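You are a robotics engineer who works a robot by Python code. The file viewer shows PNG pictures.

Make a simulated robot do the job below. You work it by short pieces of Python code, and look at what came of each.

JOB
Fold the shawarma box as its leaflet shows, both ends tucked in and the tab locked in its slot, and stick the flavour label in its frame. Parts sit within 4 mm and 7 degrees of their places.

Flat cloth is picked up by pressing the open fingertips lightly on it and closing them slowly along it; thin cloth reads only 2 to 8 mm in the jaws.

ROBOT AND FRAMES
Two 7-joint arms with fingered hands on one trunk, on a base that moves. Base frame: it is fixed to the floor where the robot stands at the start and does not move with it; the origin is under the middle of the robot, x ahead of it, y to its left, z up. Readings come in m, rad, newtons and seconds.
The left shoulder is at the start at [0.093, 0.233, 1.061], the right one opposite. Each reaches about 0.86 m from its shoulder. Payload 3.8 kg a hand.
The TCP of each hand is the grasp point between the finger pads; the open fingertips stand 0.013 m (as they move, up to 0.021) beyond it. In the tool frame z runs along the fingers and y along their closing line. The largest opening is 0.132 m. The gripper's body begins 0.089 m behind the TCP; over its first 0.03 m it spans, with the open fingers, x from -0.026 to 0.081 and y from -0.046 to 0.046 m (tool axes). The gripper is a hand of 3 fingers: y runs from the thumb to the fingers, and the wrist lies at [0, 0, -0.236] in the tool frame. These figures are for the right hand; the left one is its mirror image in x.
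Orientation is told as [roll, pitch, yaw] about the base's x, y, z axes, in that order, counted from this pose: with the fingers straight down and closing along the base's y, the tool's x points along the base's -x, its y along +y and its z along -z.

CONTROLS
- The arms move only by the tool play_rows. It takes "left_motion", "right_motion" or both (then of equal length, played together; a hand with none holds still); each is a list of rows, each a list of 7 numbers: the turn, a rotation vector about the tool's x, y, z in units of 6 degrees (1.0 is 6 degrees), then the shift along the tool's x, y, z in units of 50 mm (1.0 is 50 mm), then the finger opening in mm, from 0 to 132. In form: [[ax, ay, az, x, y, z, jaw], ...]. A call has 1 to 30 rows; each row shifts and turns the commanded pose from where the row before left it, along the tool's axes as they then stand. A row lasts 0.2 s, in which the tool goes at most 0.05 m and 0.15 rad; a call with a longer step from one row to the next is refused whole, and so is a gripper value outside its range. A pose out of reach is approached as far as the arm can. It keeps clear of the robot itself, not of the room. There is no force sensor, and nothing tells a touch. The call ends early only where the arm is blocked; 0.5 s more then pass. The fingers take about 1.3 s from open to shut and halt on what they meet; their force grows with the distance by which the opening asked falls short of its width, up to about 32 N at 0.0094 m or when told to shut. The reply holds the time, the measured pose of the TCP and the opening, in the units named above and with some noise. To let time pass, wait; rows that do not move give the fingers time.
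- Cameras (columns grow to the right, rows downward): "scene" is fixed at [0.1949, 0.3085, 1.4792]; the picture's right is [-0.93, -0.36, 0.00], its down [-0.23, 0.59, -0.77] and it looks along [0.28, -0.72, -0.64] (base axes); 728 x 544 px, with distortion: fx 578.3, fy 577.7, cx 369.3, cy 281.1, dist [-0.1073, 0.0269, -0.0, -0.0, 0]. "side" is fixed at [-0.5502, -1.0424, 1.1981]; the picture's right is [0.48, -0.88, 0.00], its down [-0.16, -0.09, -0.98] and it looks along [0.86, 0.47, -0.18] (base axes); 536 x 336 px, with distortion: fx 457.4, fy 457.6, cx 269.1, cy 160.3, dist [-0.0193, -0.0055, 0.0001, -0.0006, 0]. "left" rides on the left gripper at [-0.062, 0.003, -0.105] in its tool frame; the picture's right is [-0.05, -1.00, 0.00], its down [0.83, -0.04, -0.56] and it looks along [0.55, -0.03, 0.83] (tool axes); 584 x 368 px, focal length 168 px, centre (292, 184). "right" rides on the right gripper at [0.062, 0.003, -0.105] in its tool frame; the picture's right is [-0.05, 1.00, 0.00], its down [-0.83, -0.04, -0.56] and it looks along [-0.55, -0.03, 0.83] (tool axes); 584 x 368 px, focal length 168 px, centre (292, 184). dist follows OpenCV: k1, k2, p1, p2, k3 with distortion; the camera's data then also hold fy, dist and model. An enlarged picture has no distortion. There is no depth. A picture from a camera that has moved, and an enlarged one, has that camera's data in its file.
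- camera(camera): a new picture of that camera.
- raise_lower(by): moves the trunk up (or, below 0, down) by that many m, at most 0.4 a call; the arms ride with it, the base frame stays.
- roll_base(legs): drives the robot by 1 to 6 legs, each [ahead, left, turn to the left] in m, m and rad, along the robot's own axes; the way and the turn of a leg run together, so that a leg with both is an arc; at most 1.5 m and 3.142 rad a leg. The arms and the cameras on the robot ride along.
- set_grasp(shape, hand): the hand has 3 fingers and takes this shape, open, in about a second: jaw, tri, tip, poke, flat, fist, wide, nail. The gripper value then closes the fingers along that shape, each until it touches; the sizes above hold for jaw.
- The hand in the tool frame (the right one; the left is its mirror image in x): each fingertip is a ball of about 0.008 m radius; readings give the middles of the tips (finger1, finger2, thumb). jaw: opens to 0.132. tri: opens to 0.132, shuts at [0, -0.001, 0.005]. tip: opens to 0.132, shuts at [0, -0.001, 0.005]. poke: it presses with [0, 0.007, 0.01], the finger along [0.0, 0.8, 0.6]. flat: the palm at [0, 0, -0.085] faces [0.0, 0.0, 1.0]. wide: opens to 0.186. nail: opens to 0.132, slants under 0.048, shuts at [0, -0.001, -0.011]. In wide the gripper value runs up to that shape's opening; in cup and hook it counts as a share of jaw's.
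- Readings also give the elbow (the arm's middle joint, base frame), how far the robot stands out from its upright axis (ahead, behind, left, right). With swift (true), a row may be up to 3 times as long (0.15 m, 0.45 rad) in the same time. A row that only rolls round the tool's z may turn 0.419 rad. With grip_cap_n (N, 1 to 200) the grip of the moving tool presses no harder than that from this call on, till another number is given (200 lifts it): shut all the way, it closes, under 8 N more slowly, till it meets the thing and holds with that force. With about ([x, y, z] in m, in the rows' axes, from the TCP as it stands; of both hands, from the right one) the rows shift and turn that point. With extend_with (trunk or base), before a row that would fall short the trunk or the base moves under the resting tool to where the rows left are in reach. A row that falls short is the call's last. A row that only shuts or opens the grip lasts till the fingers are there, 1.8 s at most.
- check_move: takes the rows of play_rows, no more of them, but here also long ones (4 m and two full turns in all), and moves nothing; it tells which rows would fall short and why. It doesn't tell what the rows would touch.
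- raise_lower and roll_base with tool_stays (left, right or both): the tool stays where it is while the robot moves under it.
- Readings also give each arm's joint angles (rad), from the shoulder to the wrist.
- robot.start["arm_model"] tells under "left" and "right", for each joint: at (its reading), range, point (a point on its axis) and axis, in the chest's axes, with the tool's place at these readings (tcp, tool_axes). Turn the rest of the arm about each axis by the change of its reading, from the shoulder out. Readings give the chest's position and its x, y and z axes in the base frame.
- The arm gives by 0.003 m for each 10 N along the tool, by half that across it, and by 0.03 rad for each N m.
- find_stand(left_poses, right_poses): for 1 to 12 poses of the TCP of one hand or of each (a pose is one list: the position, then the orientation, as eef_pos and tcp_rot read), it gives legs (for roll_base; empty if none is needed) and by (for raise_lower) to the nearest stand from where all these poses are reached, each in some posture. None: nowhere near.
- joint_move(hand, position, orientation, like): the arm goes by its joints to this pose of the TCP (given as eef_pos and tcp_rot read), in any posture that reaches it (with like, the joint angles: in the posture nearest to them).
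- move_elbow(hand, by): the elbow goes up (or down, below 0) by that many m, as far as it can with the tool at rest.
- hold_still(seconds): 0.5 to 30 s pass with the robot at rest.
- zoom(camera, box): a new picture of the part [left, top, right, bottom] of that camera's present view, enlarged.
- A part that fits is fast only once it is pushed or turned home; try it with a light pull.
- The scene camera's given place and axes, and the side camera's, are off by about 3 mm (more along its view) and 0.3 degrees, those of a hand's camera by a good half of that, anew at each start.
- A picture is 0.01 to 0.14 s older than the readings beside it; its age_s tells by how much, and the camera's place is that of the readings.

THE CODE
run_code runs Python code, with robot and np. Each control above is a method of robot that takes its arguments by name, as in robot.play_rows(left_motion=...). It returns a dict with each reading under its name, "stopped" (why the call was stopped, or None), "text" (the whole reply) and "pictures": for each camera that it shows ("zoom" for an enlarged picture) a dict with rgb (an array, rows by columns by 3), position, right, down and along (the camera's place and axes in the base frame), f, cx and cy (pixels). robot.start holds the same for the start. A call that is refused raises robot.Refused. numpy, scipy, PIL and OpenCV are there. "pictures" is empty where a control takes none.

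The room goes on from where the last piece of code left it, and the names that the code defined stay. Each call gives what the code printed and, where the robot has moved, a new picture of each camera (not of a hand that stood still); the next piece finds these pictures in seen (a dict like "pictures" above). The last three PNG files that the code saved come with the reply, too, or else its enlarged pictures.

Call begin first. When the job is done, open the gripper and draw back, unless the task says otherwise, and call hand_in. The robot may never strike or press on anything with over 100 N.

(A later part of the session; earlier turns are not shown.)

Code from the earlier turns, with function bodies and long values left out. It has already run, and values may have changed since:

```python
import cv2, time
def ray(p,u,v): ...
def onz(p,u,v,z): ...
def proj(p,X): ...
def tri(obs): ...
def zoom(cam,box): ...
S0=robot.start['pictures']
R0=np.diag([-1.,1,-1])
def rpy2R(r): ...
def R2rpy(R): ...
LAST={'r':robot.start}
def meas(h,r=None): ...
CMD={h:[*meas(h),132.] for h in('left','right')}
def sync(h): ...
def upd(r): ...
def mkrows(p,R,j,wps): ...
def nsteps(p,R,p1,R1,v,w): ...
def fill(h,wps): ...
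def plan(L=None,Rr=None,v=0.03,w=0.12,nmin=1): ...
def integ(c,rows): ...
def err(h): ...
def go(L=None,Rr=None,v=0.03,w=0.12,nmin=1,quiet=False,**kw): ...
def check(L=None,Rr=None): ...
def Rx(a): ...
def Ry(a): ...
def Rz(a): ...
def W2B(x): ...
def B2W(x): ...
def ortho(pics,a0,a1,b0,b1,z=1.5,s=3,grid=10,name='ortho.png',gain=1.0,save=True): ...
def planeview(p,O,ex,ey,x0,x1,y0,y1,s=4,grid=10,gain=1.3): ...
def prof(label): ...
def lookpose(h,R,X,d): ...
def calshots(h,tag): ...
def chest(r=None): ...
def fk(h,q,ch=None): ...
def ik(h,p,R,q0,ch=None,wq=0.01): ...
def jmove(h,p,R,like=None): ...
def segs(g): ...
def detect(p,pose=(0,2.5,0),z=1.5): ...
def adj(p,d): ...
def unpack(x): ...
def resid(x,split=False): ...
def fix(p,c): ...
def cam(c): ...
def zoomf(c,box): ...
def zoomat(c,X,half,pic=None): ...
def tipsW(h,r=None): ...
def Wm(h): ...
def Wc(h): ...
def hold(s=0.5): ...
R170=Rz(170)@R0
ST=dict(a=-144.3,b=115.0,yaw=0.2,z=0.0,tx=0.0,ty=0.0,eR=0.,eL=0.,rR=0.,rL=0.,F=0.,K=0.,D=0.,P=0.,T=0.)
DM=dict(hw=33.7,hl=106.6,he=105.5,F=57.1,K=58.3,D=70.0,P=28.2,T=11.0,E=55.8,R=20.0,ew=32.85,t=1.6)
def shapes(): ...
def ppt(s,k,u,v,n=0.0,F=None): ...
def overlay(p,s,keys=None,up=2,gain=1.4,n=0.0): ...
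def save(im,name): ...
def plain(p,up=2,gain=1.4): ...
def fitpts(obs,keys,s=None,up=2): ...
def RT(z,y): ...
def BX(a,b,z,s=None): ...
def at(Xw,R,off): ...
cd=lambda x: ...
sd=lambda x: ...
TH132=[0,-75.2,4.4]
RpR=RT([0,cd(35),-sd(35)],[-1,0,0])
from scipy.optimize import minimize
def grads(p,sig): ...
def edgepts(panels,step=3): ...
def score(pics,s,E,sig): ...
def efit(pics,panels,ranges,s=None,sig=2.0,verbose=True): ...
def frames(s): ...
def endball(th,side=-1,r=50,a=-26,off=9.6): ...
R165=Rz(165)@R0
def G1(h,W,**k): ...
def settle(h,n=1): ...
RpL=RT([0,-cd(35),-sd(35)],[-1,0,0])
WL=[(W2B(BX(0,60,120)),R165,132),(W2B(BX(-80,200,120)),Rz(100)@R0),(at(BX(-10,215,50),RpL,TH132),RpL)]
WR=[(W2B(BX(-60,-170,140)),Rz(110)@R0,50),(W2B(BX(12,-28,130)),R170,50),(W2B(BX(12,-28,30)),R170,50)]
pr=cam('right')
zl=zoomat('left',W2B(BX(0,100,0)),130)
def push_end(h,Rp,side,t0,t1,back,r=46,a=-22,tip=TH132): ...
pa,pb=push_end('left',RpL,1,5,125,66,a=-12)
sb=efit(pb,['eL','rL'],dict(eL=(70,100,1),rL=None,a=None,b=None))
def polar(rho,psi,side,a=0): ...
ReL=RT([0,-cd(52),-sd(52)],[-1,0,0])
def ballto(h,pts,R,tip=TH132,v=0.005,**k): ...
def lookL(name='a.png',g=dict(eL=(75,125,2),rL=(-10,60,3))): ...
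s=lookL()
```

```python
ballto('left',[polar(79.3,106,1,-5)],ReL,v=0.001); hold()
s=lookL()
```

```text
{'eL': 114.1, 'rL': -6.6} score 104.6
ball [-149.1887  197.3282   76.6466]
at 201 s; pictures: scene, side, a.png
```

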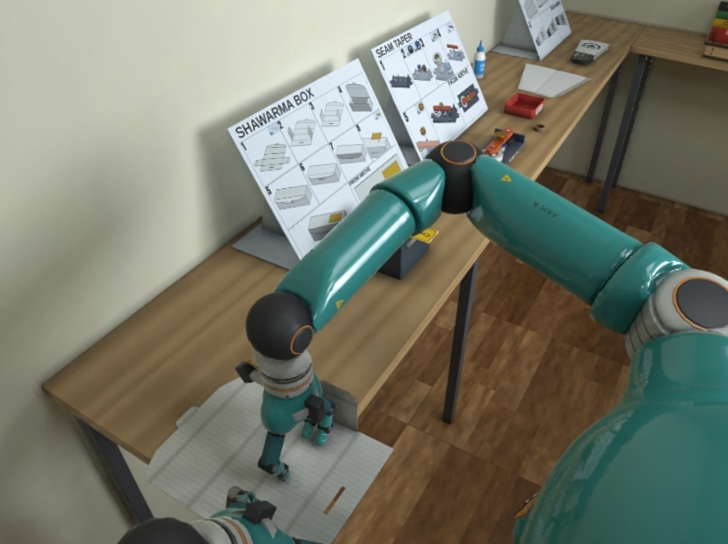

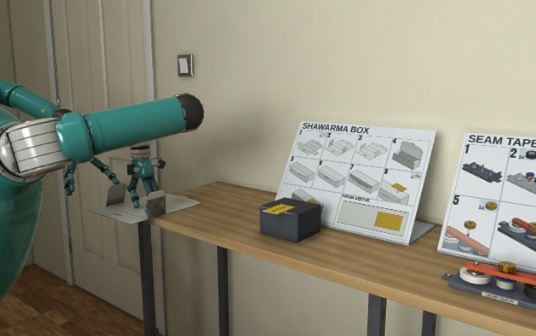

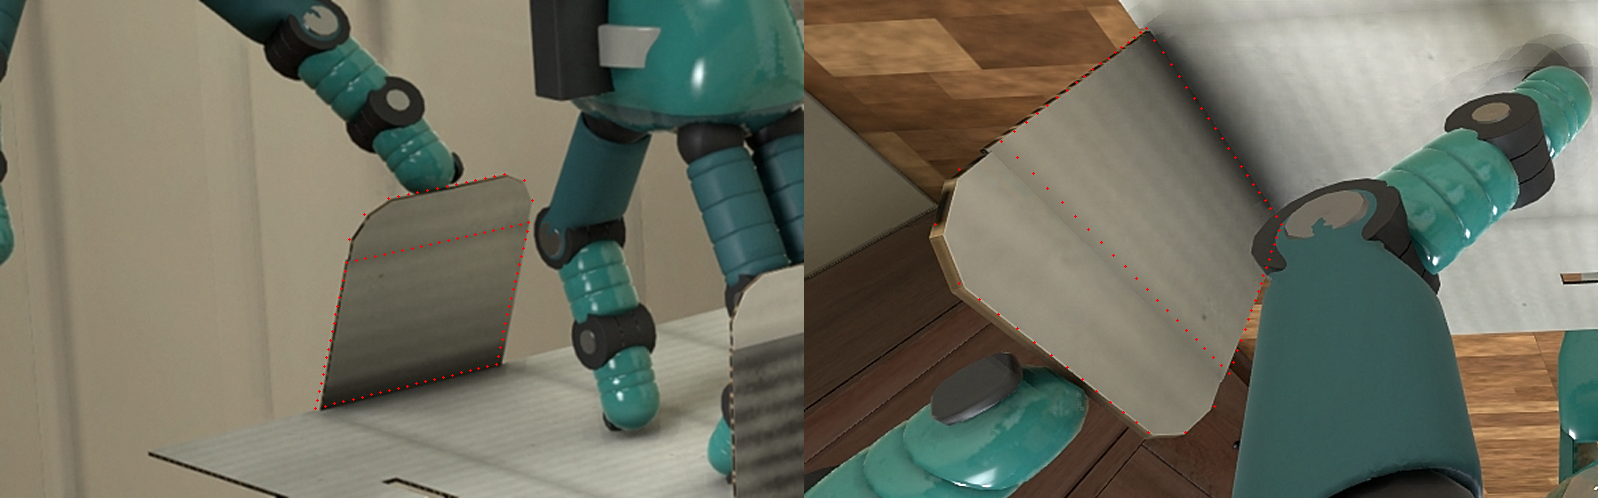

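```python
ballto('left',[polar(80,t,1,-5) for t in range(100,59,-8)],ReL,v=0.008); hold()
s=lookL(g=dict(eL=(75,100,1),rL=(-10,20,2)))
def earpose(th,ph,side,u=10,a=-5,tilt=30,back=0,slip=0):
    k='L' if side>0 else 'R'; s=dict(ST); s['e'+k]=th; s['r'+k]=ph
    X=ppt(s,'r'+k,u,a,-0.8); s['r'+k]=ph+slip; o,U,V,N=frames(s)['r'+k]
    z=sd(tilt)*V-cd(tilt)*U; R=RT(z,-N); return at(X-back*z,R,[0,0,4.3]),R
ballto('left',[polar(130,60,1,-5)],ReL,v=0.015)
p0,Rq=earpose(84,0,1,back=45)
mid=(W2B(BX(-70,200,150)),RT([0.3,-0.3,-0.9],[-1,1,0]),40)
check(L=[mid,(p0,Rq,40),(*earpose(84,0,1),40),(*earpose(55,60,1),40)])
go(L=[mid,(p0,Rq,40)]); settle('left')
go(L=[(*earpose(84,0,1),40)],v=0.008); hold(); print(tipsW('left'),LAST['r']['left_joint angles'])
s=lookL('b.png',g=dict(eL=(75,100,1),rL=(-10,20,2)))
```

```text
{'eL': 86.2, 'rL': -6.4} score 91.4
ball [-149.9401  259.7751   70.3875]
every row is in reach
left fingertips at the last pose, as now bent (base frame): [[0.475, 0.155, 0.893], [0.455, 0.163, 0.882], [0.442, 0.026, 0.825]]
left t 209.6 pos [0.427  0.0802 0.909 ] err mm [ 2.2 -0.3 -0.4] deg [ 0.3 -0.2 -0.1] w 0.0392
left t 212.3 pos [0.4452 0.0739 0.8697] err mm [-1.1  1.2 -1. ] deg [ 0.2 -0.   0.1] w 0.0392
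[[-140.5788  255.3573   68.9107]
 [-161.602   256.0797   56.7633]
 [-150.7104  199.5248   70.2119]] [2.691, 1.11, -2.138, 2.463, -2.019, 0.986, 0.485]
{'eL': 86.2, 'rL': 2.8} score 90.7
ball [-150.7104  199.5248   70.2119]
at 213 s; pictures: scene, left, side, a.png, b.png
```

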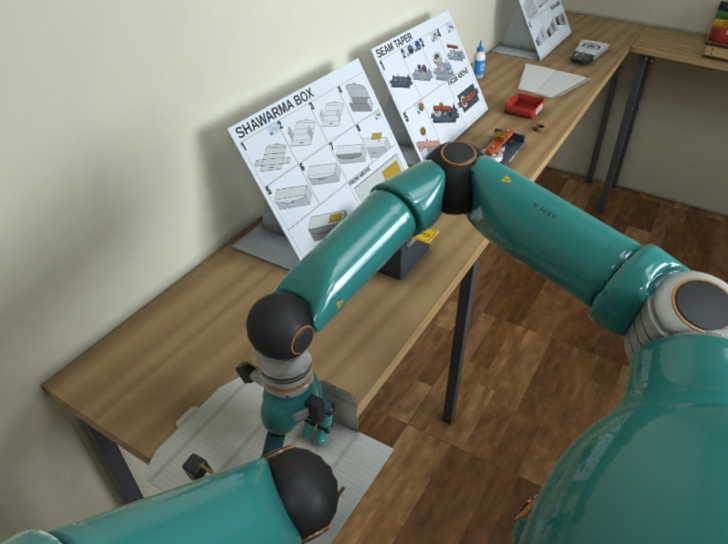

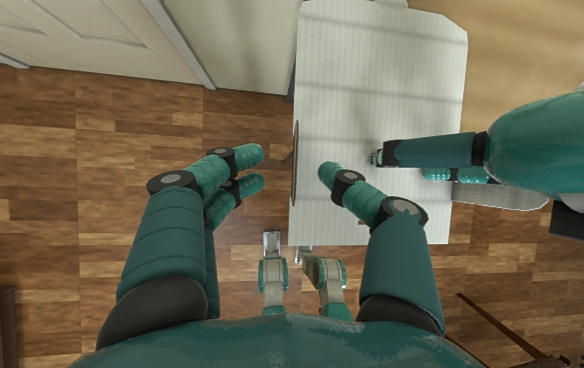

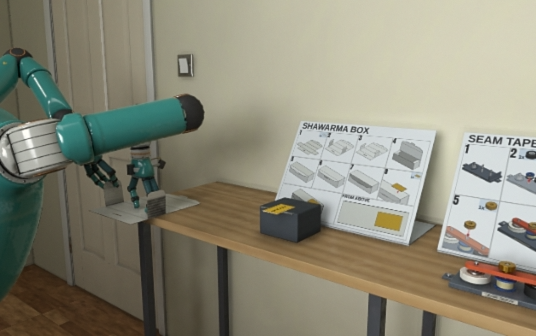

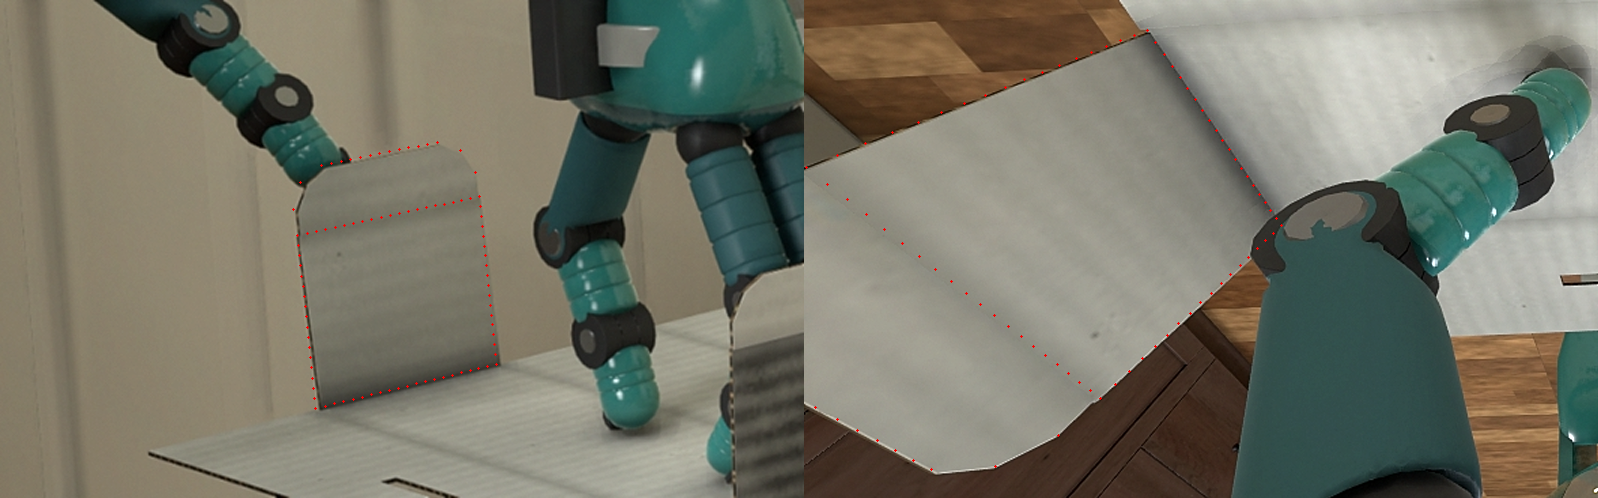

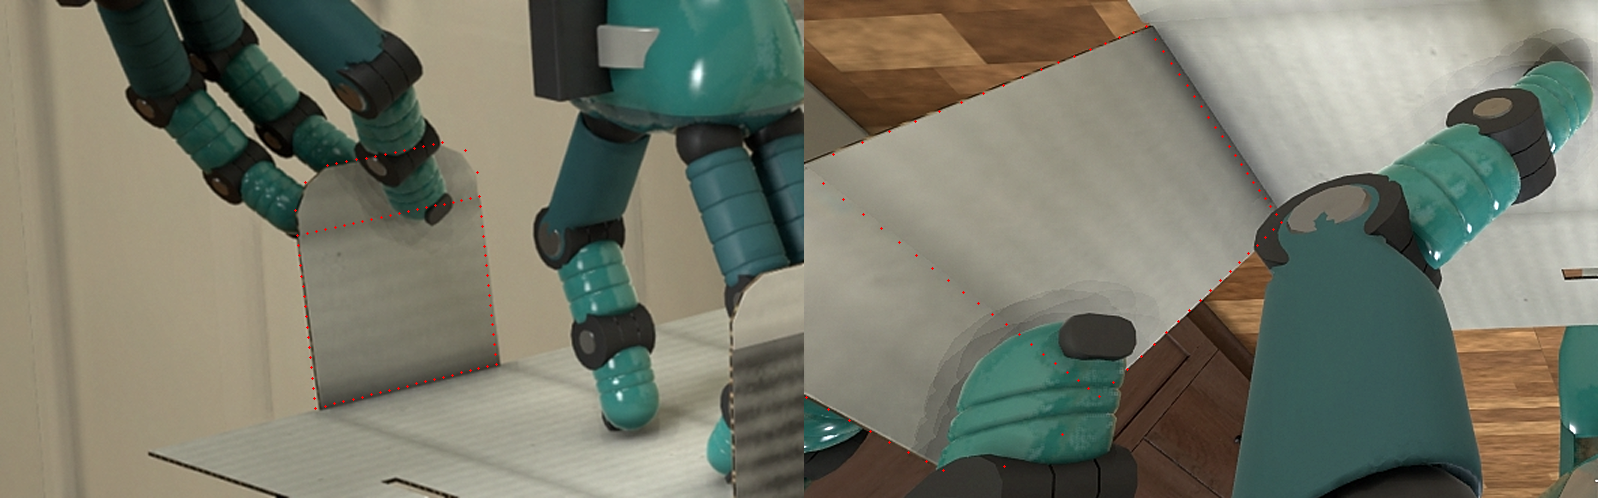

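```python
go(L=[(*earpose(86,0,1),40)],quiet=True)
go(L=[(None,None,0)],grip_cap_n=15); hold(); print(LAST['r']['left_fingertips'])
s=lookL('a.png',g=dict(eL=(75,100,1),rL=(-10,30,2)))
go(L=[(*earpose(86-26*t,60*t,1),0) for t in np.linspace(0.1,1,10)],v=0.004,w=0.05); hold(); print(LAST['r']['left_fingertips'])
s=lookL('b.png',g=dict(eL=(50,80,1),rL=(30,70,2)))
```

```text
left t 215.6 pos [0.4453 0.0718 0.8703] err mm [-0.6  1.5 -0.6] deg [-0.   0.2  0. ] w 0.0001
[[-0.0117, 0.0105, 0.0044], [0.0123, 0.0089, 0.0053], [0.0001, -0.0039, 0.0023]]
{'eL': 84.0, 'rL': -0.0} score 82.6
ball [-151.205   222.6674   68.5436]
left t 220.6 pos [0.4484 0.0866 0.8622] err mm [-0.2  0.4 -0. ] deg [-0.2  0.4  0.3] w 0.0001
[[-0.0117, 0.0105, 0.0044], [0.0127, 0.0082, 0.0044], [-0.0002, -0.0036, 0.0046]]
{'eL': 59.6, 'rL': 49.3} score 97.5
ball [-149.5925  240.9038   56.9261]
at 221 s; pictures: scene, left, side, a.png, b.png
```

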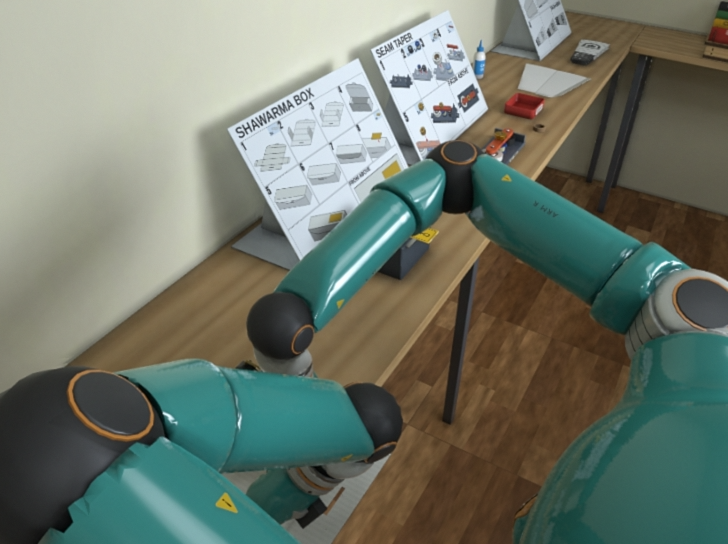

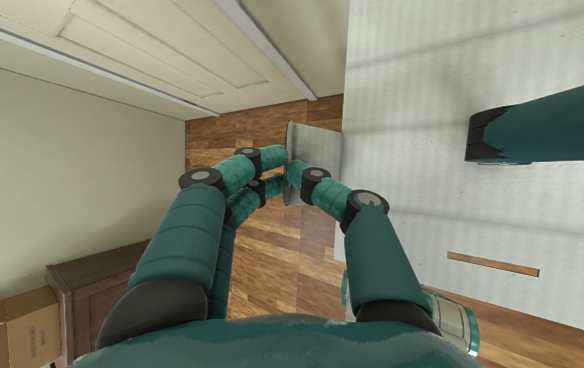

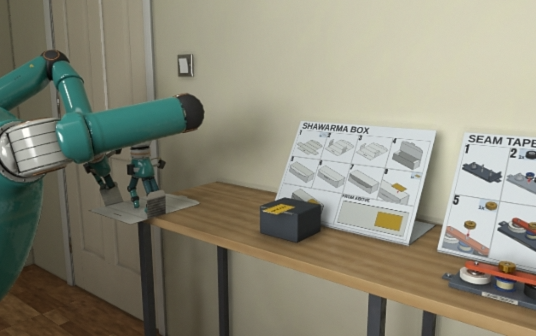

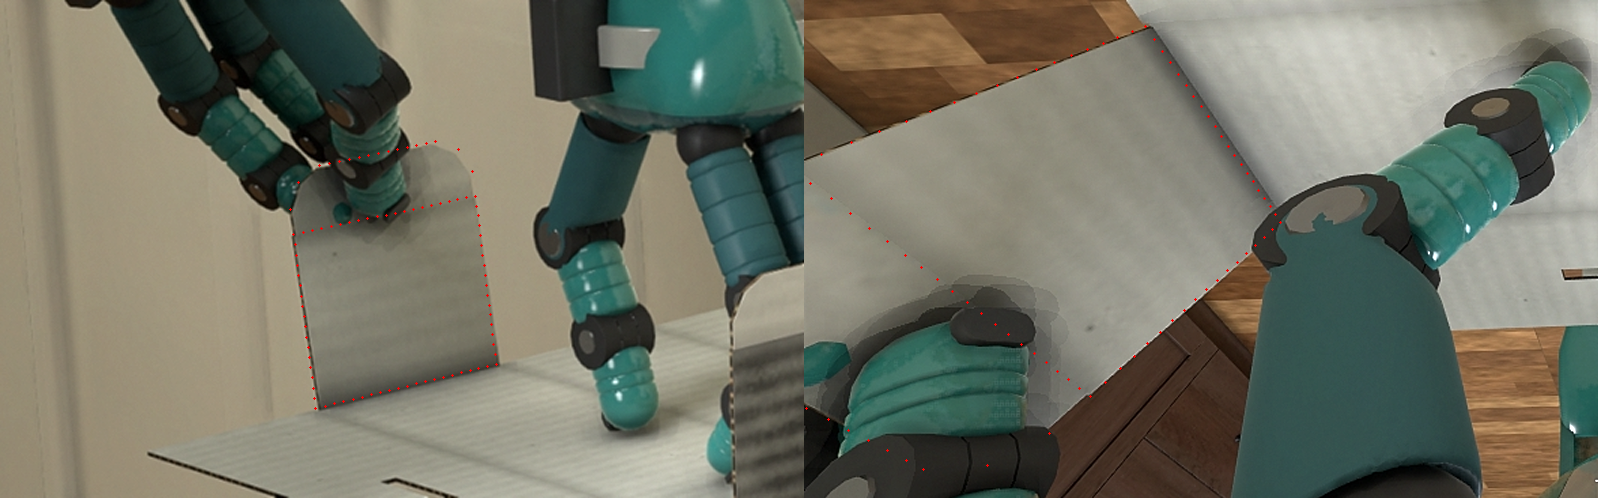

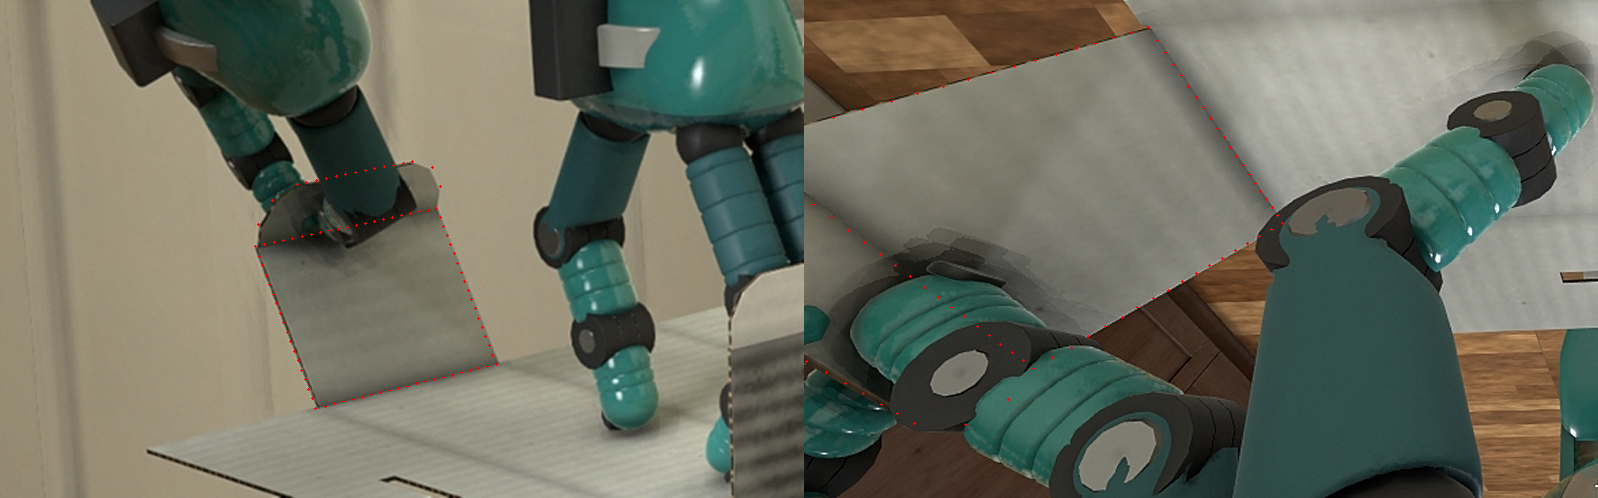

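```python
go(L=[(*earpose(60-8*t,60+14*t,1),0) for t in (0.33,0.66,1)],v=0.004,w=0.05); hold()
s=lookL('a.png',g=dict(eL=(45,65,1),rL=(40,80,2)))
go(L=[(*earpose(52+28*t,74-38*t,1),0) for t in np.linspace(0.125,1,8)],v=0.005,w=0.06,quiet=True)
go(L=[(None,None,40)],grip_cap_n=6,quiet=True); hold()
go(L=[(*earpose(80,36,1,back=35),40)],v=0.008,quiet=True); hold()
s=lookL('b.png',g=dict(eL=(60,95,1),rL=(10,60,2)))
```

```text
left t 222.2 pos [0.4484 0.0923 0.8564] err mm [-1.1  1.  -0.7] deg [-0.3  0.3 -0. ] w 0.0001
{'eL': 51.9, 'rL': 60.4} score 95.4
ball [-150.9835  245.614    50.2906]
{'eL': 79.1, 'rL': 25.6} score 74.6
ball [-168.809   186.3986   81.0047]
at 229 s; pictures: scene, left, side, a.png, b.png
```

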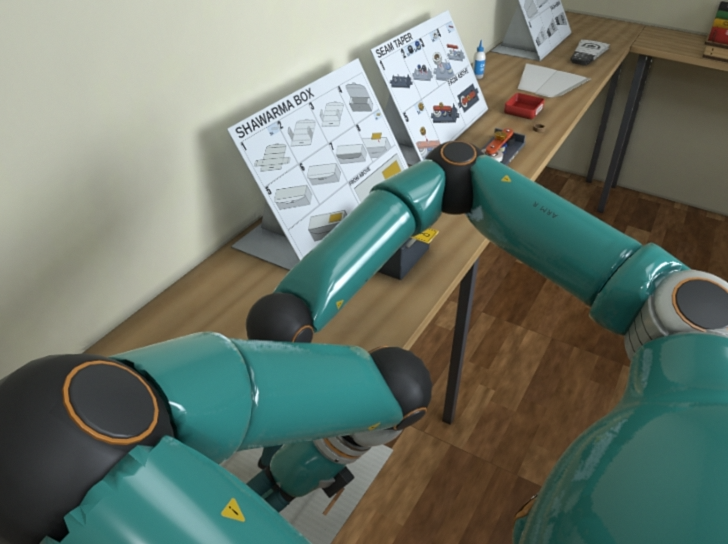

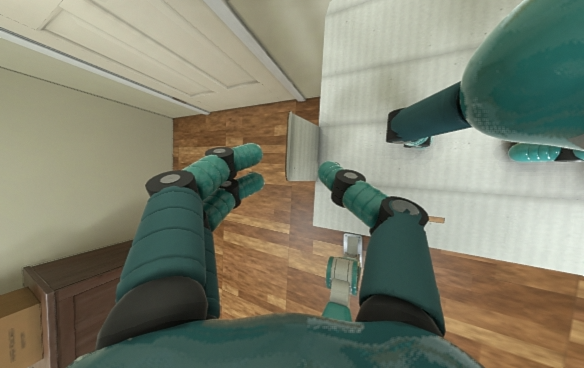

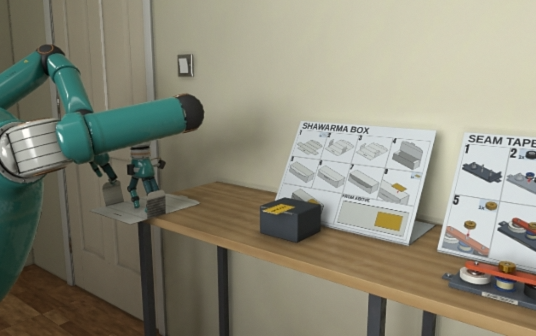

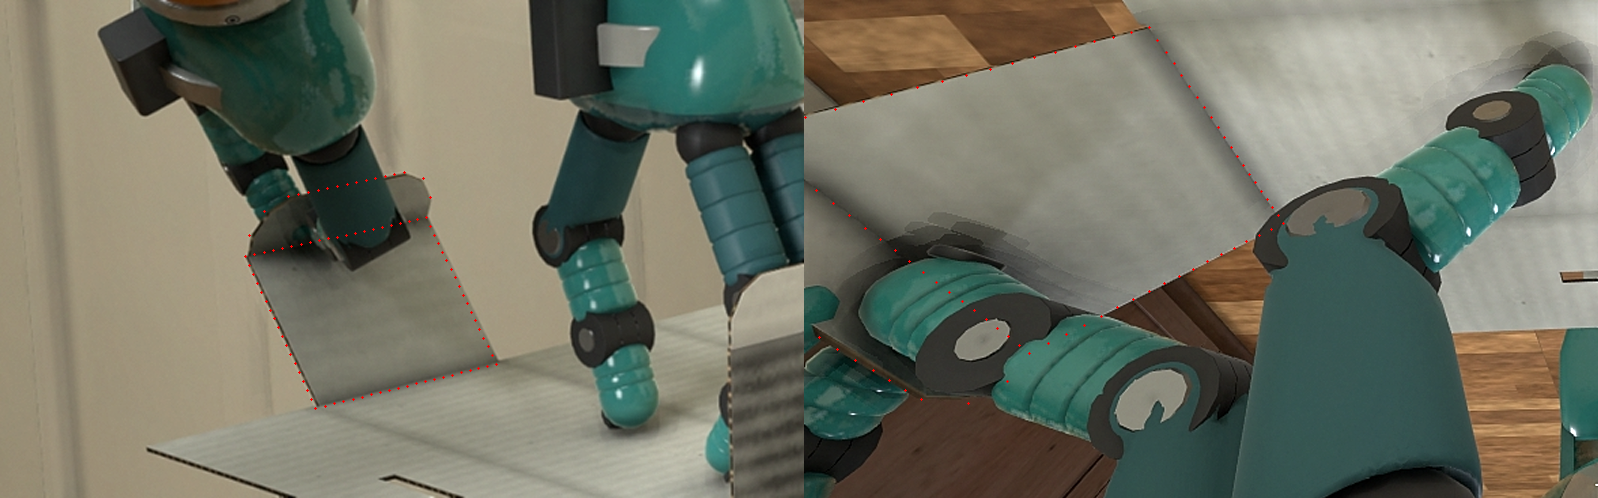

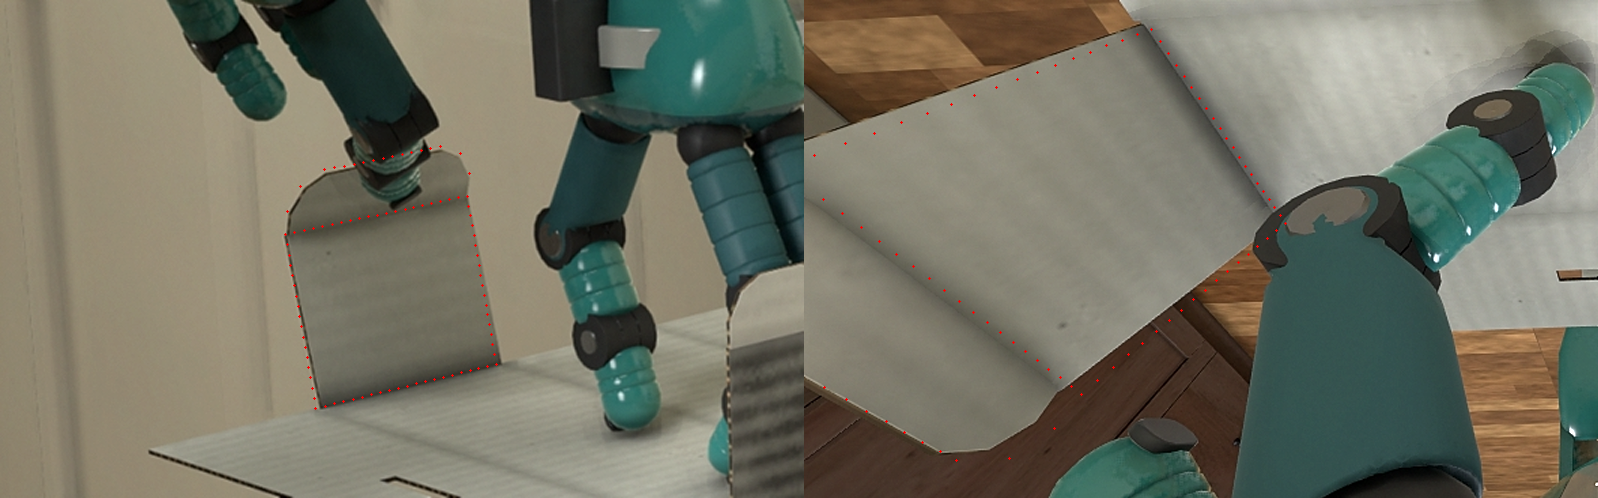

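```python
from matplotlib.path import Path as MP
```

```text
Traceback (most recent call last):
  File "code41", line 2, in <module>
    from matplotlib.path import Path as MP
ModuleNotFoundError: No module named 'matplotlib'
at 229 s; pictures: none, as the robot has not moved
```

```python
HINGED={'base':[0,1,2,3],'F':[3],'K':[1,3],'D':[1,3],'P':[2,5],'T':[5],'eR':[1,3],'eL':[1,3],'rR':[7],'rL':[7],'slot':[]}
def samples(panels,step=3):
    out=[]
    for k in panels:
        poly=np.array(shapes()[k],float); c=poly.mean(0)
        for i in range(len(poly)):
            a,b=poly[i],poly[(i+1)%len(poly)]; L=np.linalg.norm(b-a); t=(b-a)/L; m=np.array([t[1],-t[0]])
            if m@(a-c)<0: m=-m
            if k=='slot': m=-m
            N=max(2,int(L/(step if k not in('T','slot') else 1.0)))
            for f in (np.arange(N)+.5)/N:
                P=a+(b-a)*f; hinge=i in HINGED[k] and not(k=='P' and i==2 and abs(P[1])>21)
                out.append((k,P,t,m,hinge))
    ks=np.array([o[0] for o in out]); return ks,*[np.array([o[j] for o in out]) for j in range(1,5)]
def inpoly(poly,P,mg=0.3):
    poly=np.array(poly,float); c=poly.mean(0); ok=np.ones(len(P),bool)
    for i in range(len(poly)):
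        a,b=poly[i],poly[(i+1)%len(poly)]; t=(b-a)/np.linalg.norm(b-a); m=np.array([t[1],-t[0]])
        if m@(a-c)<0: m=-m
        ok&=(P-a)@m<-mg
    return ok
def visible(p,s,SM):
    ks,P,T,M,Hn=SM; F=frames(s); C=B2W(p['position']); res=[]
    for k in dict.fromkeys(ks):
        i=np.where(ks==k)[0]; o,U,V,N=F['F' if k=='slot' else k]; X=o+P[i,:1]*U+P[i,1:]*V; d=C-X
        inner=(d@N)>-0.8; face=(((M[i,:1]*U+M[i,1:]*V)*d).sum(1)>0.15*np.linalg.norm(d,axis=1))&~Hn[i]
        for n,sel in((0.0,inner|face),(-DM['t'],~inner|face)):
            Y=X+N*n; ok=sel&((W2B(Y)-p['position'])@p['along']>0.02)
            for k2,poly in shapes().items():
                if k2=='slot' or k2==k or (k=='slot' and k2=='F'): continue
                o2,U2,V2,N2=F[k2]; dd=C-Y; t=((o2-0.8*N2-Y)@N2)/(dd@N2+1e-12); Q=Y+dd*t[:,None]-o2
                ok&=~((t*np.linalg.norm(dd,axis=1)>2.5)&(t<1)&inpoly(poly,np.c_[Q@U2,Q@V2]))
            if ok.any(): res.append((k,P[i][ok],T[i][ok],n))
    return res
def vpts(s,vis):
    F=frames(s); X=[];D=[]
    for k,P,T,n in vis:
        o,U,V,N=F['F' if k=='slot' else k]; X.append(o+P[:,:1]*U+P[:,1:]*V+N*n); D.append(T[:,:1]*U+T[:,1:]*V)
    return (np.vstack(X),np.vstack(D)) if X else (np.zeros((1,3)),np.ones((1,3)))
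def score1(p,X,D,sig):
    uv=proj(p,W2B(X)); t=proj(p,W2B(X+D*0.5))-uv; t/=np.linalg.norm(t,axis=1,keepdims=True)+1e-9
    gx,gy=grads(p,sig); u=uv[:,:1].astype(np.float32);v=uv[:,1:].astype(np.float32)
    a=cv2.remap(gx,u,v,cv2.INTER_LINEAR)[:,0];b=cv2.remap(gy,u,v,cv2.INTER_LINEAR)[:,0]
    gn=np.abs(-a*t[:,1:]+b*t[:,:1]).max(1); gt=np.abs(a*t[:,:1]+b*t[:,1:]).max(1)
    return np.tanh(np.clip(gn-gt,0,None)/0.12).sum()
def efit(pics,panels,ranges,s=None,sigs=(3,1.8,1.1),verbose=True,shift=True):
    import itertools
    s=dict(s or ST); SM=samples(panels); gk=[k for k in ranges if ranges[k]]
    if gk:
        def sc(x):
            t=dict(s,**dict(zip(gk,x))); return sum(score1(p,*vpts(t,v),sigs[0]) for p,v in zip(pics,vis))
        for it in range(2):
            vis=[visible(p,dict(s,**({k:(ranges[k][0]+ranges[k][1])/2 for k in gk} if it==0 else {})),SM) for p in pics]
            s.update(zip(gk,map(float,max(itertools.product(*[np.arange(*ranges[k]) for k in gk]),key=sc))))
    ks=list(ranges); hp=[i for i,p in enumerate(pics) if p['cam'] in('left','right')] if shift else []
    x=np.r_[[s[k] for k in ks],np.zeros(3*len(hp))]
    for sg in sigs:
        vis=[visible(p,s,SM) for p in pics]
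        def f(x):
            t=dict(s,**dict(zip(ks,x))); d=x[len(ks):].reshape(-1,3); tot=-1.0*(d**2).sum()
            for i,(p,v) in enumerate(zip(pics,vis)):
                X,D=vpts(t,v); tot+=score1(p,X-(d[hp.index(i)] if i in hp else 0),D,sg)
            return -tot
        so=minimize(f,x,method='Powell',options=dict(xtol=0.02,ftol=1e-4,maxfev=2500,direc=np.eye(len(x))*0.3),bounds=[(v-4,v+4) for v in x]) if False else minimize(f,x,method='Nelder-Mead',options=dict(initial_simplex=np.vstack([x,x+np.eye(len(x))*0.4*sg]),xatol=0.05,fatol=0.02,maxfev=2500,adaptive=True))
        x=so.x; s.update(zip(ks,map(float,x)))
    d=x[len(ks):].reshape(-1,3)
    for j,i in enumerate(hp): pics[i]['dW']=d[j]
    if verbose: print({k:round(s[k],1) for k in ks},'score',round(-so.fun,1),'cam shifts',d.round(1).tolist())
    return s
ALLP=['F','K','D','P','T','eR','eL','rR','rL','slot']
def overlay(p,s,keys=None,up=2,gain=1.4):
    im=plain(p,up,gain); X,D=vpts(s,visible(p,s,samples(keys or ALLP))); X=X-p.get('dW',0)
    for u,v in (proj(p,W2B(X))+0.5)*up:
        if 0<=u<im.shape[1] and 0<=v<im.shape[0]: cv2.circle(im,(int(u),int(v)),1,(255,0,0),-1)
    return im
def row(ims,h=520):
    return np.hstack([cv2.resize(i,(int(i.shape[1]*h/i.shape[0]),h),interpolation=cv2.INTER_AREA) for i in ims])
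SIDE=fix(S0['side'],'side'); SCENE=fix(S0['scene'],'scene')
ST.update(eL=78,rL=30)
zs=zoomat('side',W2B(BX(0,30,30)),48,SIDE); pr=cam('right'); pl=cam('left'); zr=zoomat('right',W2B(BX(0,90,45)),130,pr); zl=zoomat('left',W2B(BX(0,90,45)),100,pl)
t0=time.time(); s=efit([zs,pr,pl],['F','K','D','slot','eR'],dict(a=None,b=None,yaw=(-3,3,0.5),eR=None)); ST.update(s)
s=efit([zs,zr,zl],['eL','rL','F','K'],dict(eL=(70,90,2),rL=(15,45,3))); ST.update(s); print(time.time()-t0)
save(row([overlay(zs,s),overlay(zr,s)]),'a.png')
```

```text
{'a': -143.5, 'b': 114.7, 'yaw': -0.2, 'eR': 87.2} score 806.9 cam shifts [[0.4, -0.6, -1.2], [-1.8, 0.3, -1.0]]
{'eL': 77.1, 'rL': 33.6} score 453.2 cam shifts [[-0.2, -0.5, -0.1], [-1.1, 0.3, -0.1]]
10.65973711013794
at 229 s; pictures: a.png
```

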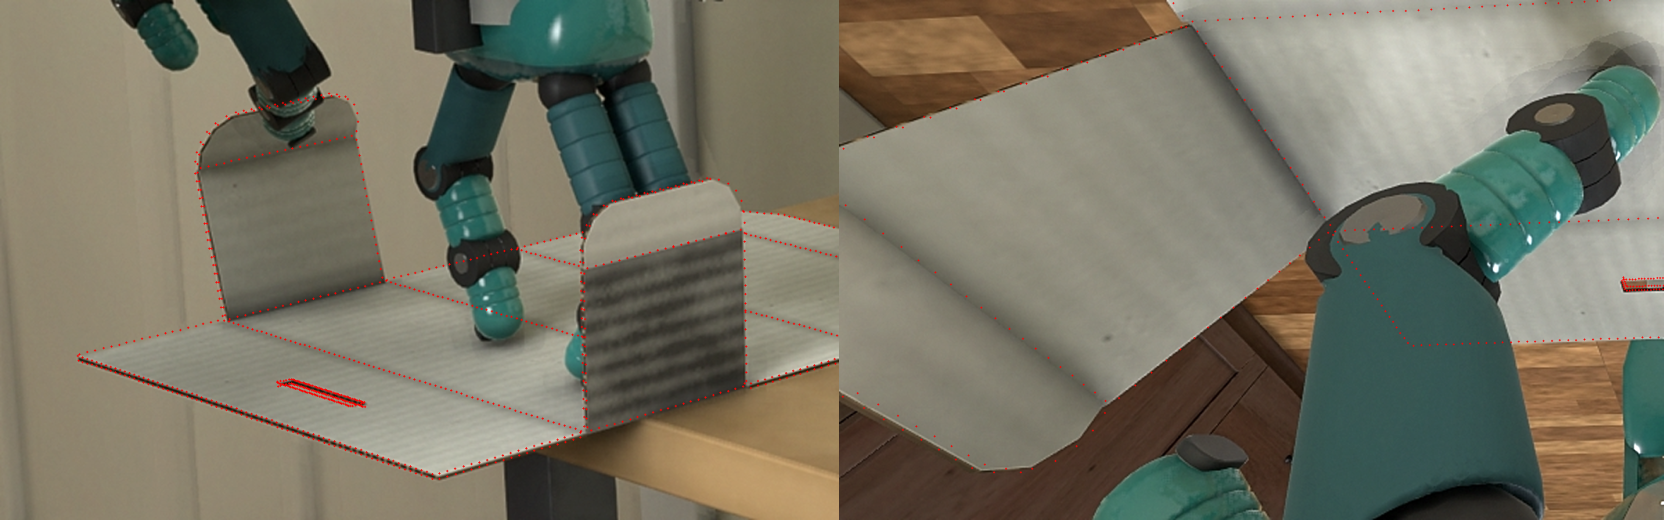

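```python
DM['hn']=0.8
def frames(s):
    Rb=Rz(s['yaw'])@Ry(s['ty'])@Rx(s['tx']); A,B,Z=Rb.T; o=np.array([s['a'],s['b'],s['z']])+Z*DM['t']; hn=DM['hn']
    F={'base':(o,A,B,Z)}
    def child(o,u,v,n,L,ang):
        c,sn=np.cos(np.radians(ang)),np.sin(np.radians(ang)); n2=n*c-u*sn; return (o+u*L+(n2-n)*hn,u*c+n*sn,v,n2)
    F['F']=child(o,-A,B,Z,DM['hw'],s['F']); F['K']=child(o,A,B,Z,DM['hw'],s['K'])
    F['D']=child(*F['K'],DM['K'],s['D']); F['P']=child(*F['D'],DM['D'],s['P']); F['T']=child(*F['P'],DM['P'],s['T'])
    F['eR']=child(o,-B,A,Z,DM['he'],s['eR']); F['eL']=child(o,B,A,Z,DM['he'],s['eL'])
    F['rR']=child(*F['eR'],DM['E'],s['rR']); F['rL']=child(*F['eL'],DM['E'],s['rL'])
    return F
s=efit([zs,zr,zl],['eL','rL','F','K'],dict(eL=None,rL=None)); ST.update(s)
def endball(th,side=-1,r=50,a=-26,off=8.8):
    return BX(a,side*(105.5+r*cd(th)+off*sd(th)),0.8+r*sd(th)-off*cd(th))
def earball(th,ph,side,g0=92,a=-3,r=8.0):
    k='L' if side>0 else 'R'; s=dict(ST); s['e'+k]=th; s['r'+k]=ph; ex=th+ph-90-g0
    if ex<=0: return ppt(s,'r'+k,20,a,-1.6)+r*(BX(0,side*cd(g0),sd(g0))-BX(0,0,0))
    return ppt(s,'r'+k,20-8*np.radians(ex),a,-1.6-r)
def lookE(side,name='a.png',g=None,pose=False,near=True):
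    k='L' if side>0 else 'R'; X=W2B(BX(0,side*95,40)); holder='right' if side>0 else 'left'; h='left' if side>0 else 'right'
    pics=[zoomat('side',X,42,SIDE) if side>0 else zoomat('scene',X,62,SCENE),zoomat(holder,X,130),zoomat(h,X,120)]
    rg={'e'+k:g[0],'r'+k:g[1]}
    if pose: rg.update(a=None,b=None,yaw=None)
    s=efit(pics,['e'+k,'r'+k,'F','K'],rg); save(row([overlay(p,s,['e'+k,'r'+k,'F','K']) for p in pics[:2]]),name); print('ball',tipsW(h)[2]); LAST['pics']=pics; return s
go(L=[(W2B(BX(-60,150,150)),RT([0.3,-0.2,-0.9],[-0.7,1,0]),132),(at(earball(77,34,1)+[0,10,35],ReL,TH132),ReL,132)])
ballto('left',[earball(77,34,1)+[0,0,8]],ReL,v=0.01); settle('left'); print(tipsW('left')[2],earball(77,34,1)+[0,0,8])
ballto('left',[earball(77,p,1) for p in range(34,81,5)],ReL,v=0.003); hold()
s=lookE(1,'a.png',[(65,95,2),(60,95,3)])
```

```text
{'eL': 75.7, 'rL': 34.1} score 473.6 cam shifts [[-0.2, -1.1, -0.9], [-1.1, 0.3, 0.3]]
left t 233.4 pos [0.378  0.0962 0.9191] err mm [-1.4  0.7 -1.5] deg [-0.1  0.3  0.1] w 0.1318
[-144.9024  224.6847   90.8588] [-146.1675  226.0152   90.1233]
{'eL': 74.6, 'rL': 55.1} score 511.6 cam shifts [[-0.4, -1.0, -1.2], [-0.1, -0.7, -0.8]]
ball [-145.2433  212.5674   72.4388]
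at 239 s; pictures: scene, left, side, a.png
```

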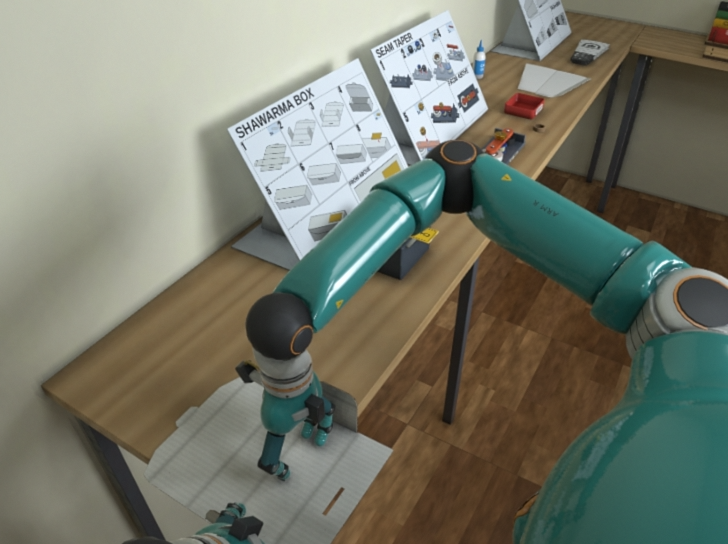

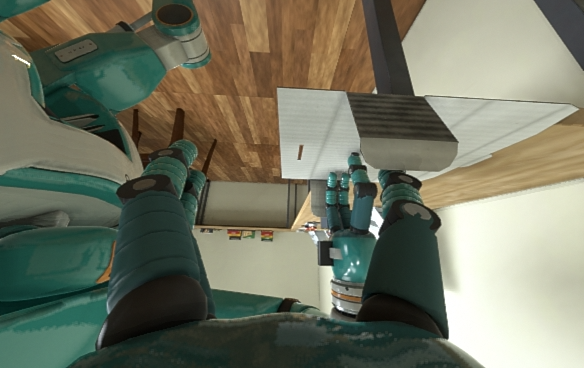

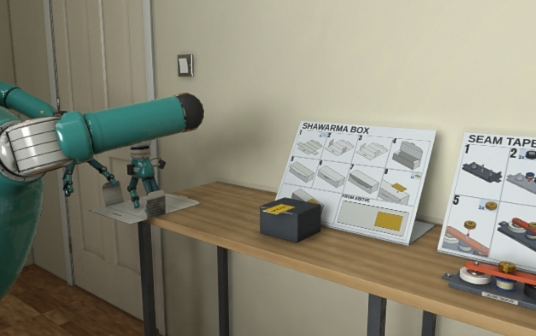

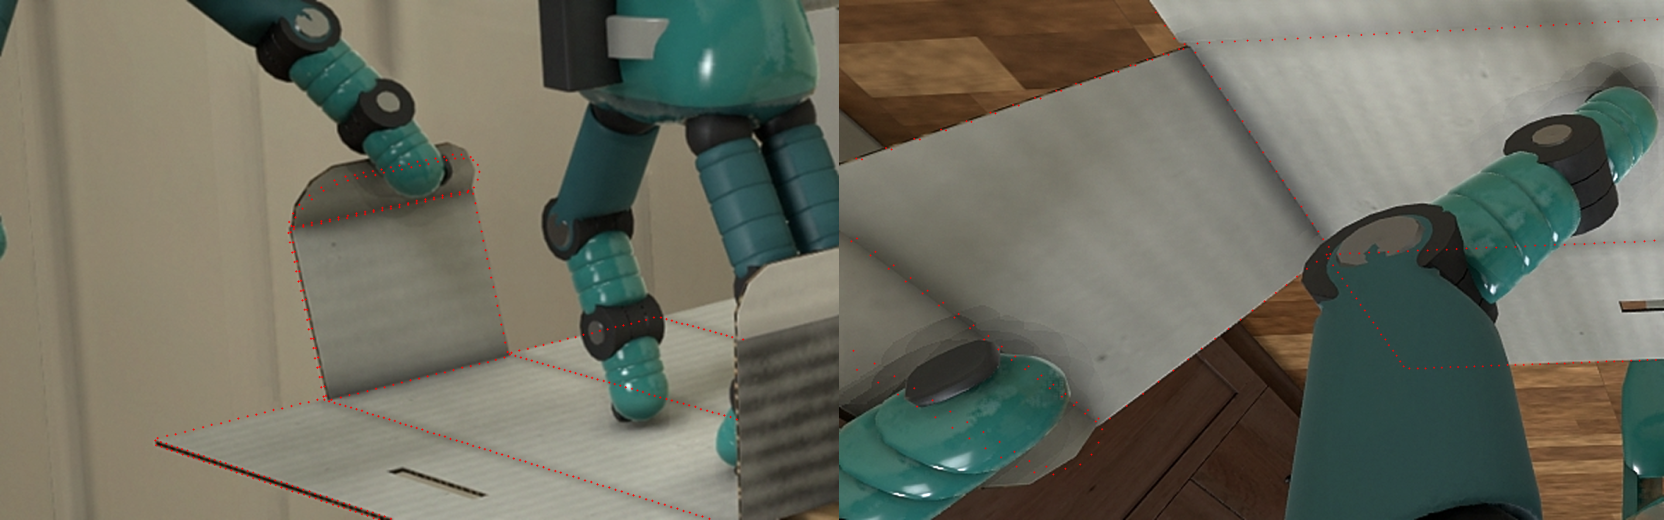

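```python
ballto('left',[earball(77,80,1)+[0,-2,22],earball(76,35,1,g0=80)+[0,0,8]],ReL,v=0.006); settle('left')
s=lookE(1,'a.png',[(65,90,2),(20,50,3)]); ST.update(s)
th0,ph0=ST['eL'],ST['rL']
def ballfix(h,want,R,tip=TH132):
    """correct for the finger's present place and the reading"""
    return np.array(LAST['r'][h+'_fingertips'][2])*1000
print(LAST['r']['left_fingertips'])
c0=earball(th0,ph0,1,g0=80); print(c0,tipsW('left')[2])
ballto('left',[c0+[0,0,3],c0+[0,-0.5,-5.5]],ReL,v=0.002); hold()
s=lookE(1,'b.png',[(60,90,2),(30,75,3)])
```

```text
{'eL': 75.0, 'rL': 33.7} score 573.5 cam shifts [[-0.3, -1.5, -0.7], [0.5, -0.1, 0.4]]
ball [-146.5106  228.7516   90.9827]
[[-0.0115, 0.0735, 0.0049], [0.0126, 0.0747, 0.0052], [0.0007, -0.0749, 0.0038]]
[-146.1544  230.3739   81.7754] [-146.5106  228.7516   90.9827]
{'eL': 69.9, 'rL': 56.7} score 554.9 cam shifts [[-0.2, -1.5, -0.6], [0.7, 0.2, -0.1]]
ball [-146.4058  229.7212   76.5652]
at 244 s; pictures: scene, left, side, a.png, b.png
```

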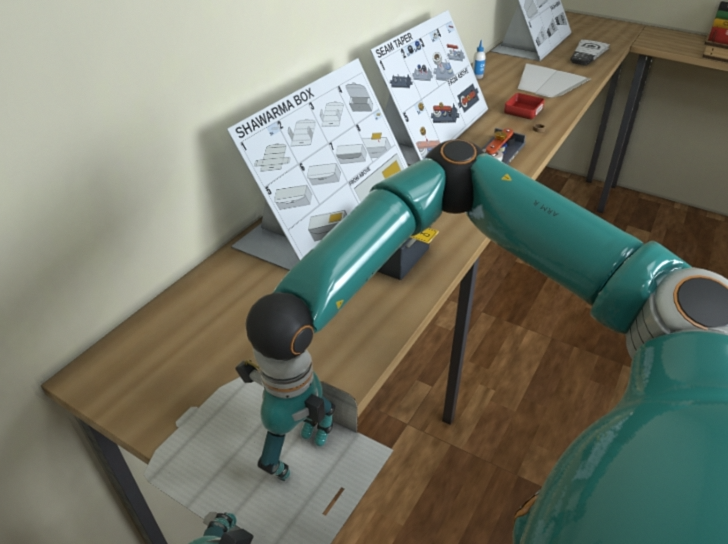

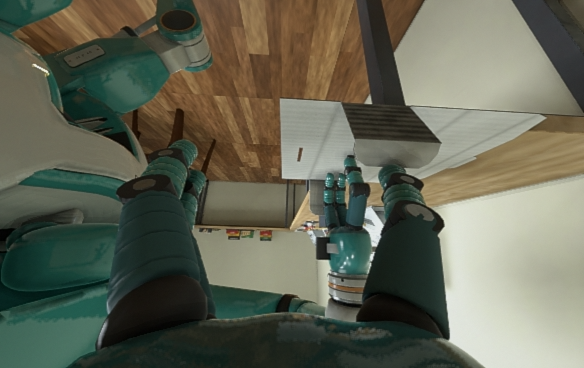

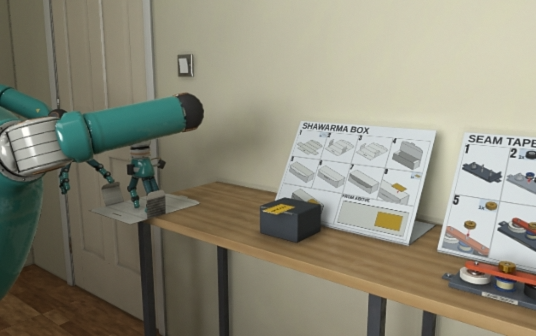

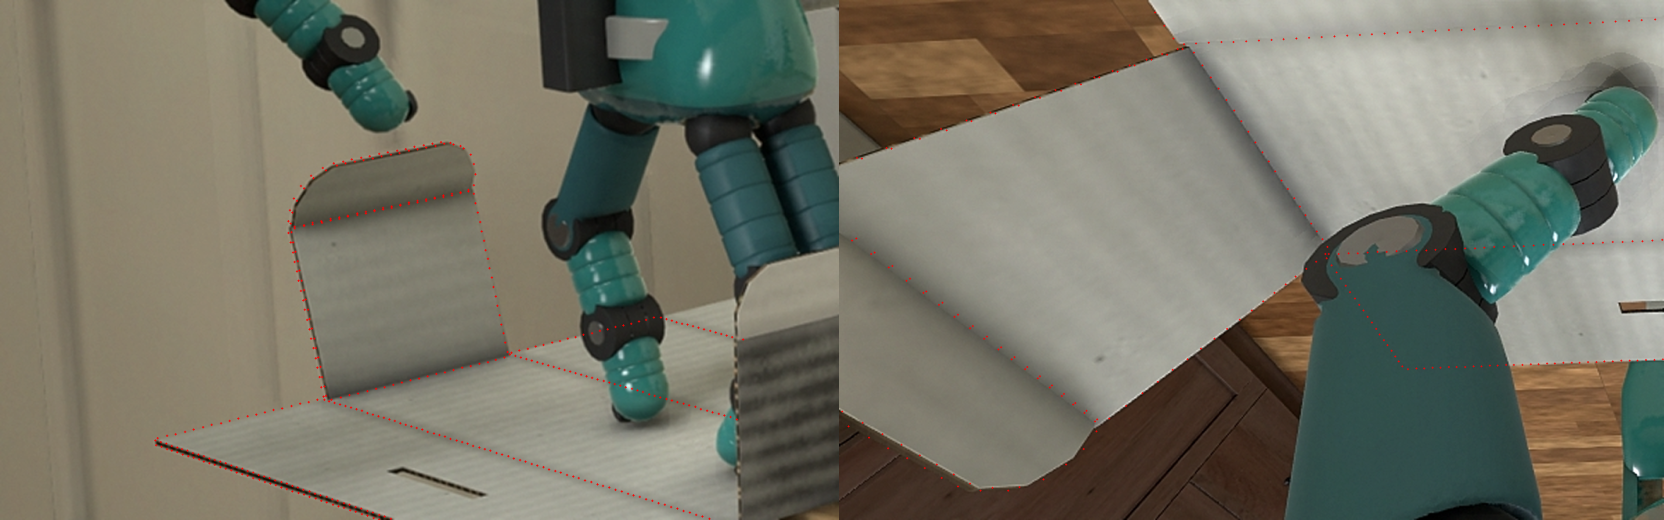

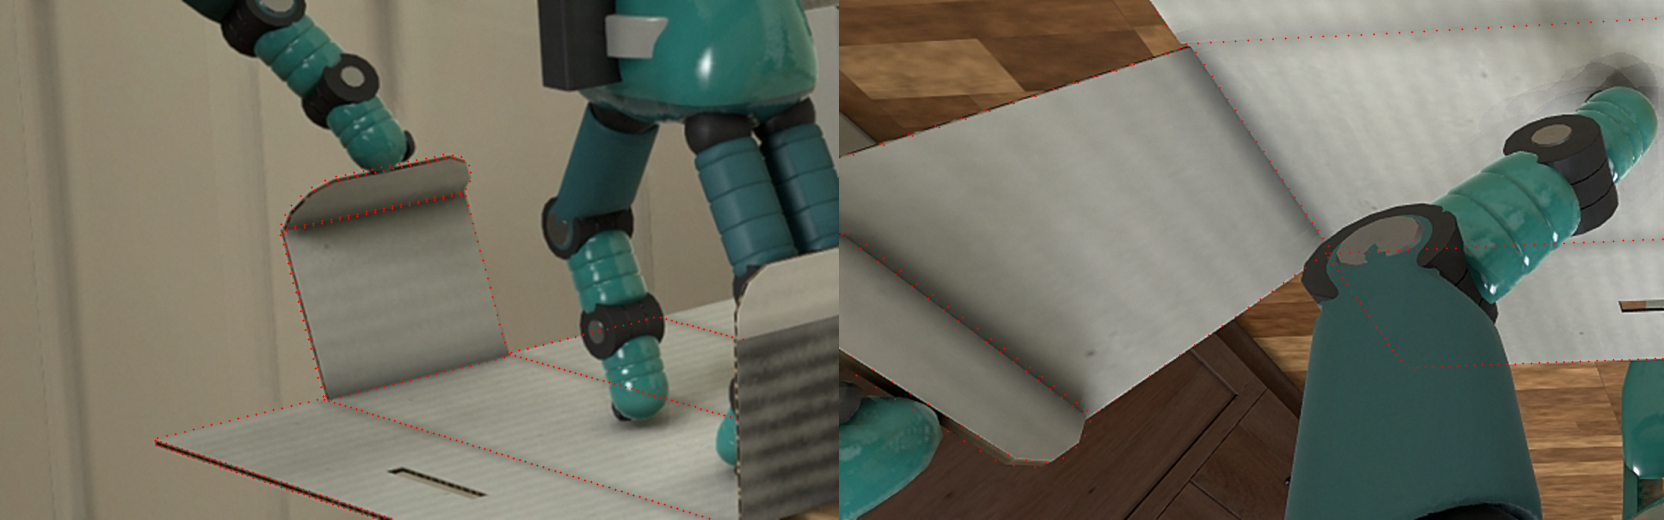

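```python
def gam(s,h,side):
    k='L' if side>0 else 'R'; d=tipsW(h)[2]-ppt(s,'r'+k,20,0,-1.6); return np.degrees(np.arctan2(d[2],side*d[1])),np.hypot(d[1],d[2])
print(gam(s,'left',1))
ballto('left',[earball(70+3*t,62+33*t,1,g0=78) for t in np.linspace(0,1,8)],ReL,v=0.003); hold()
s=lookE(1,'a.png',[(60,90,2),(80,110,3)]); print(gam(s,'left',1))
```

```text
(np.float64(76.50105749705602), np.float64(7.025648284420578))
{'eL': 74.1, 'rL': 92.4} score 594.5 cam shifts [[-0.4, -1.3, -1.0], [0.6, 0.4, -0.0]]
ball [-147.3646  218.9003   68.3475]
(np.float64(72.38658968468788), np.float64(8.862217315166879))
at 247 s; pictures: scene, left, side, a.png
```

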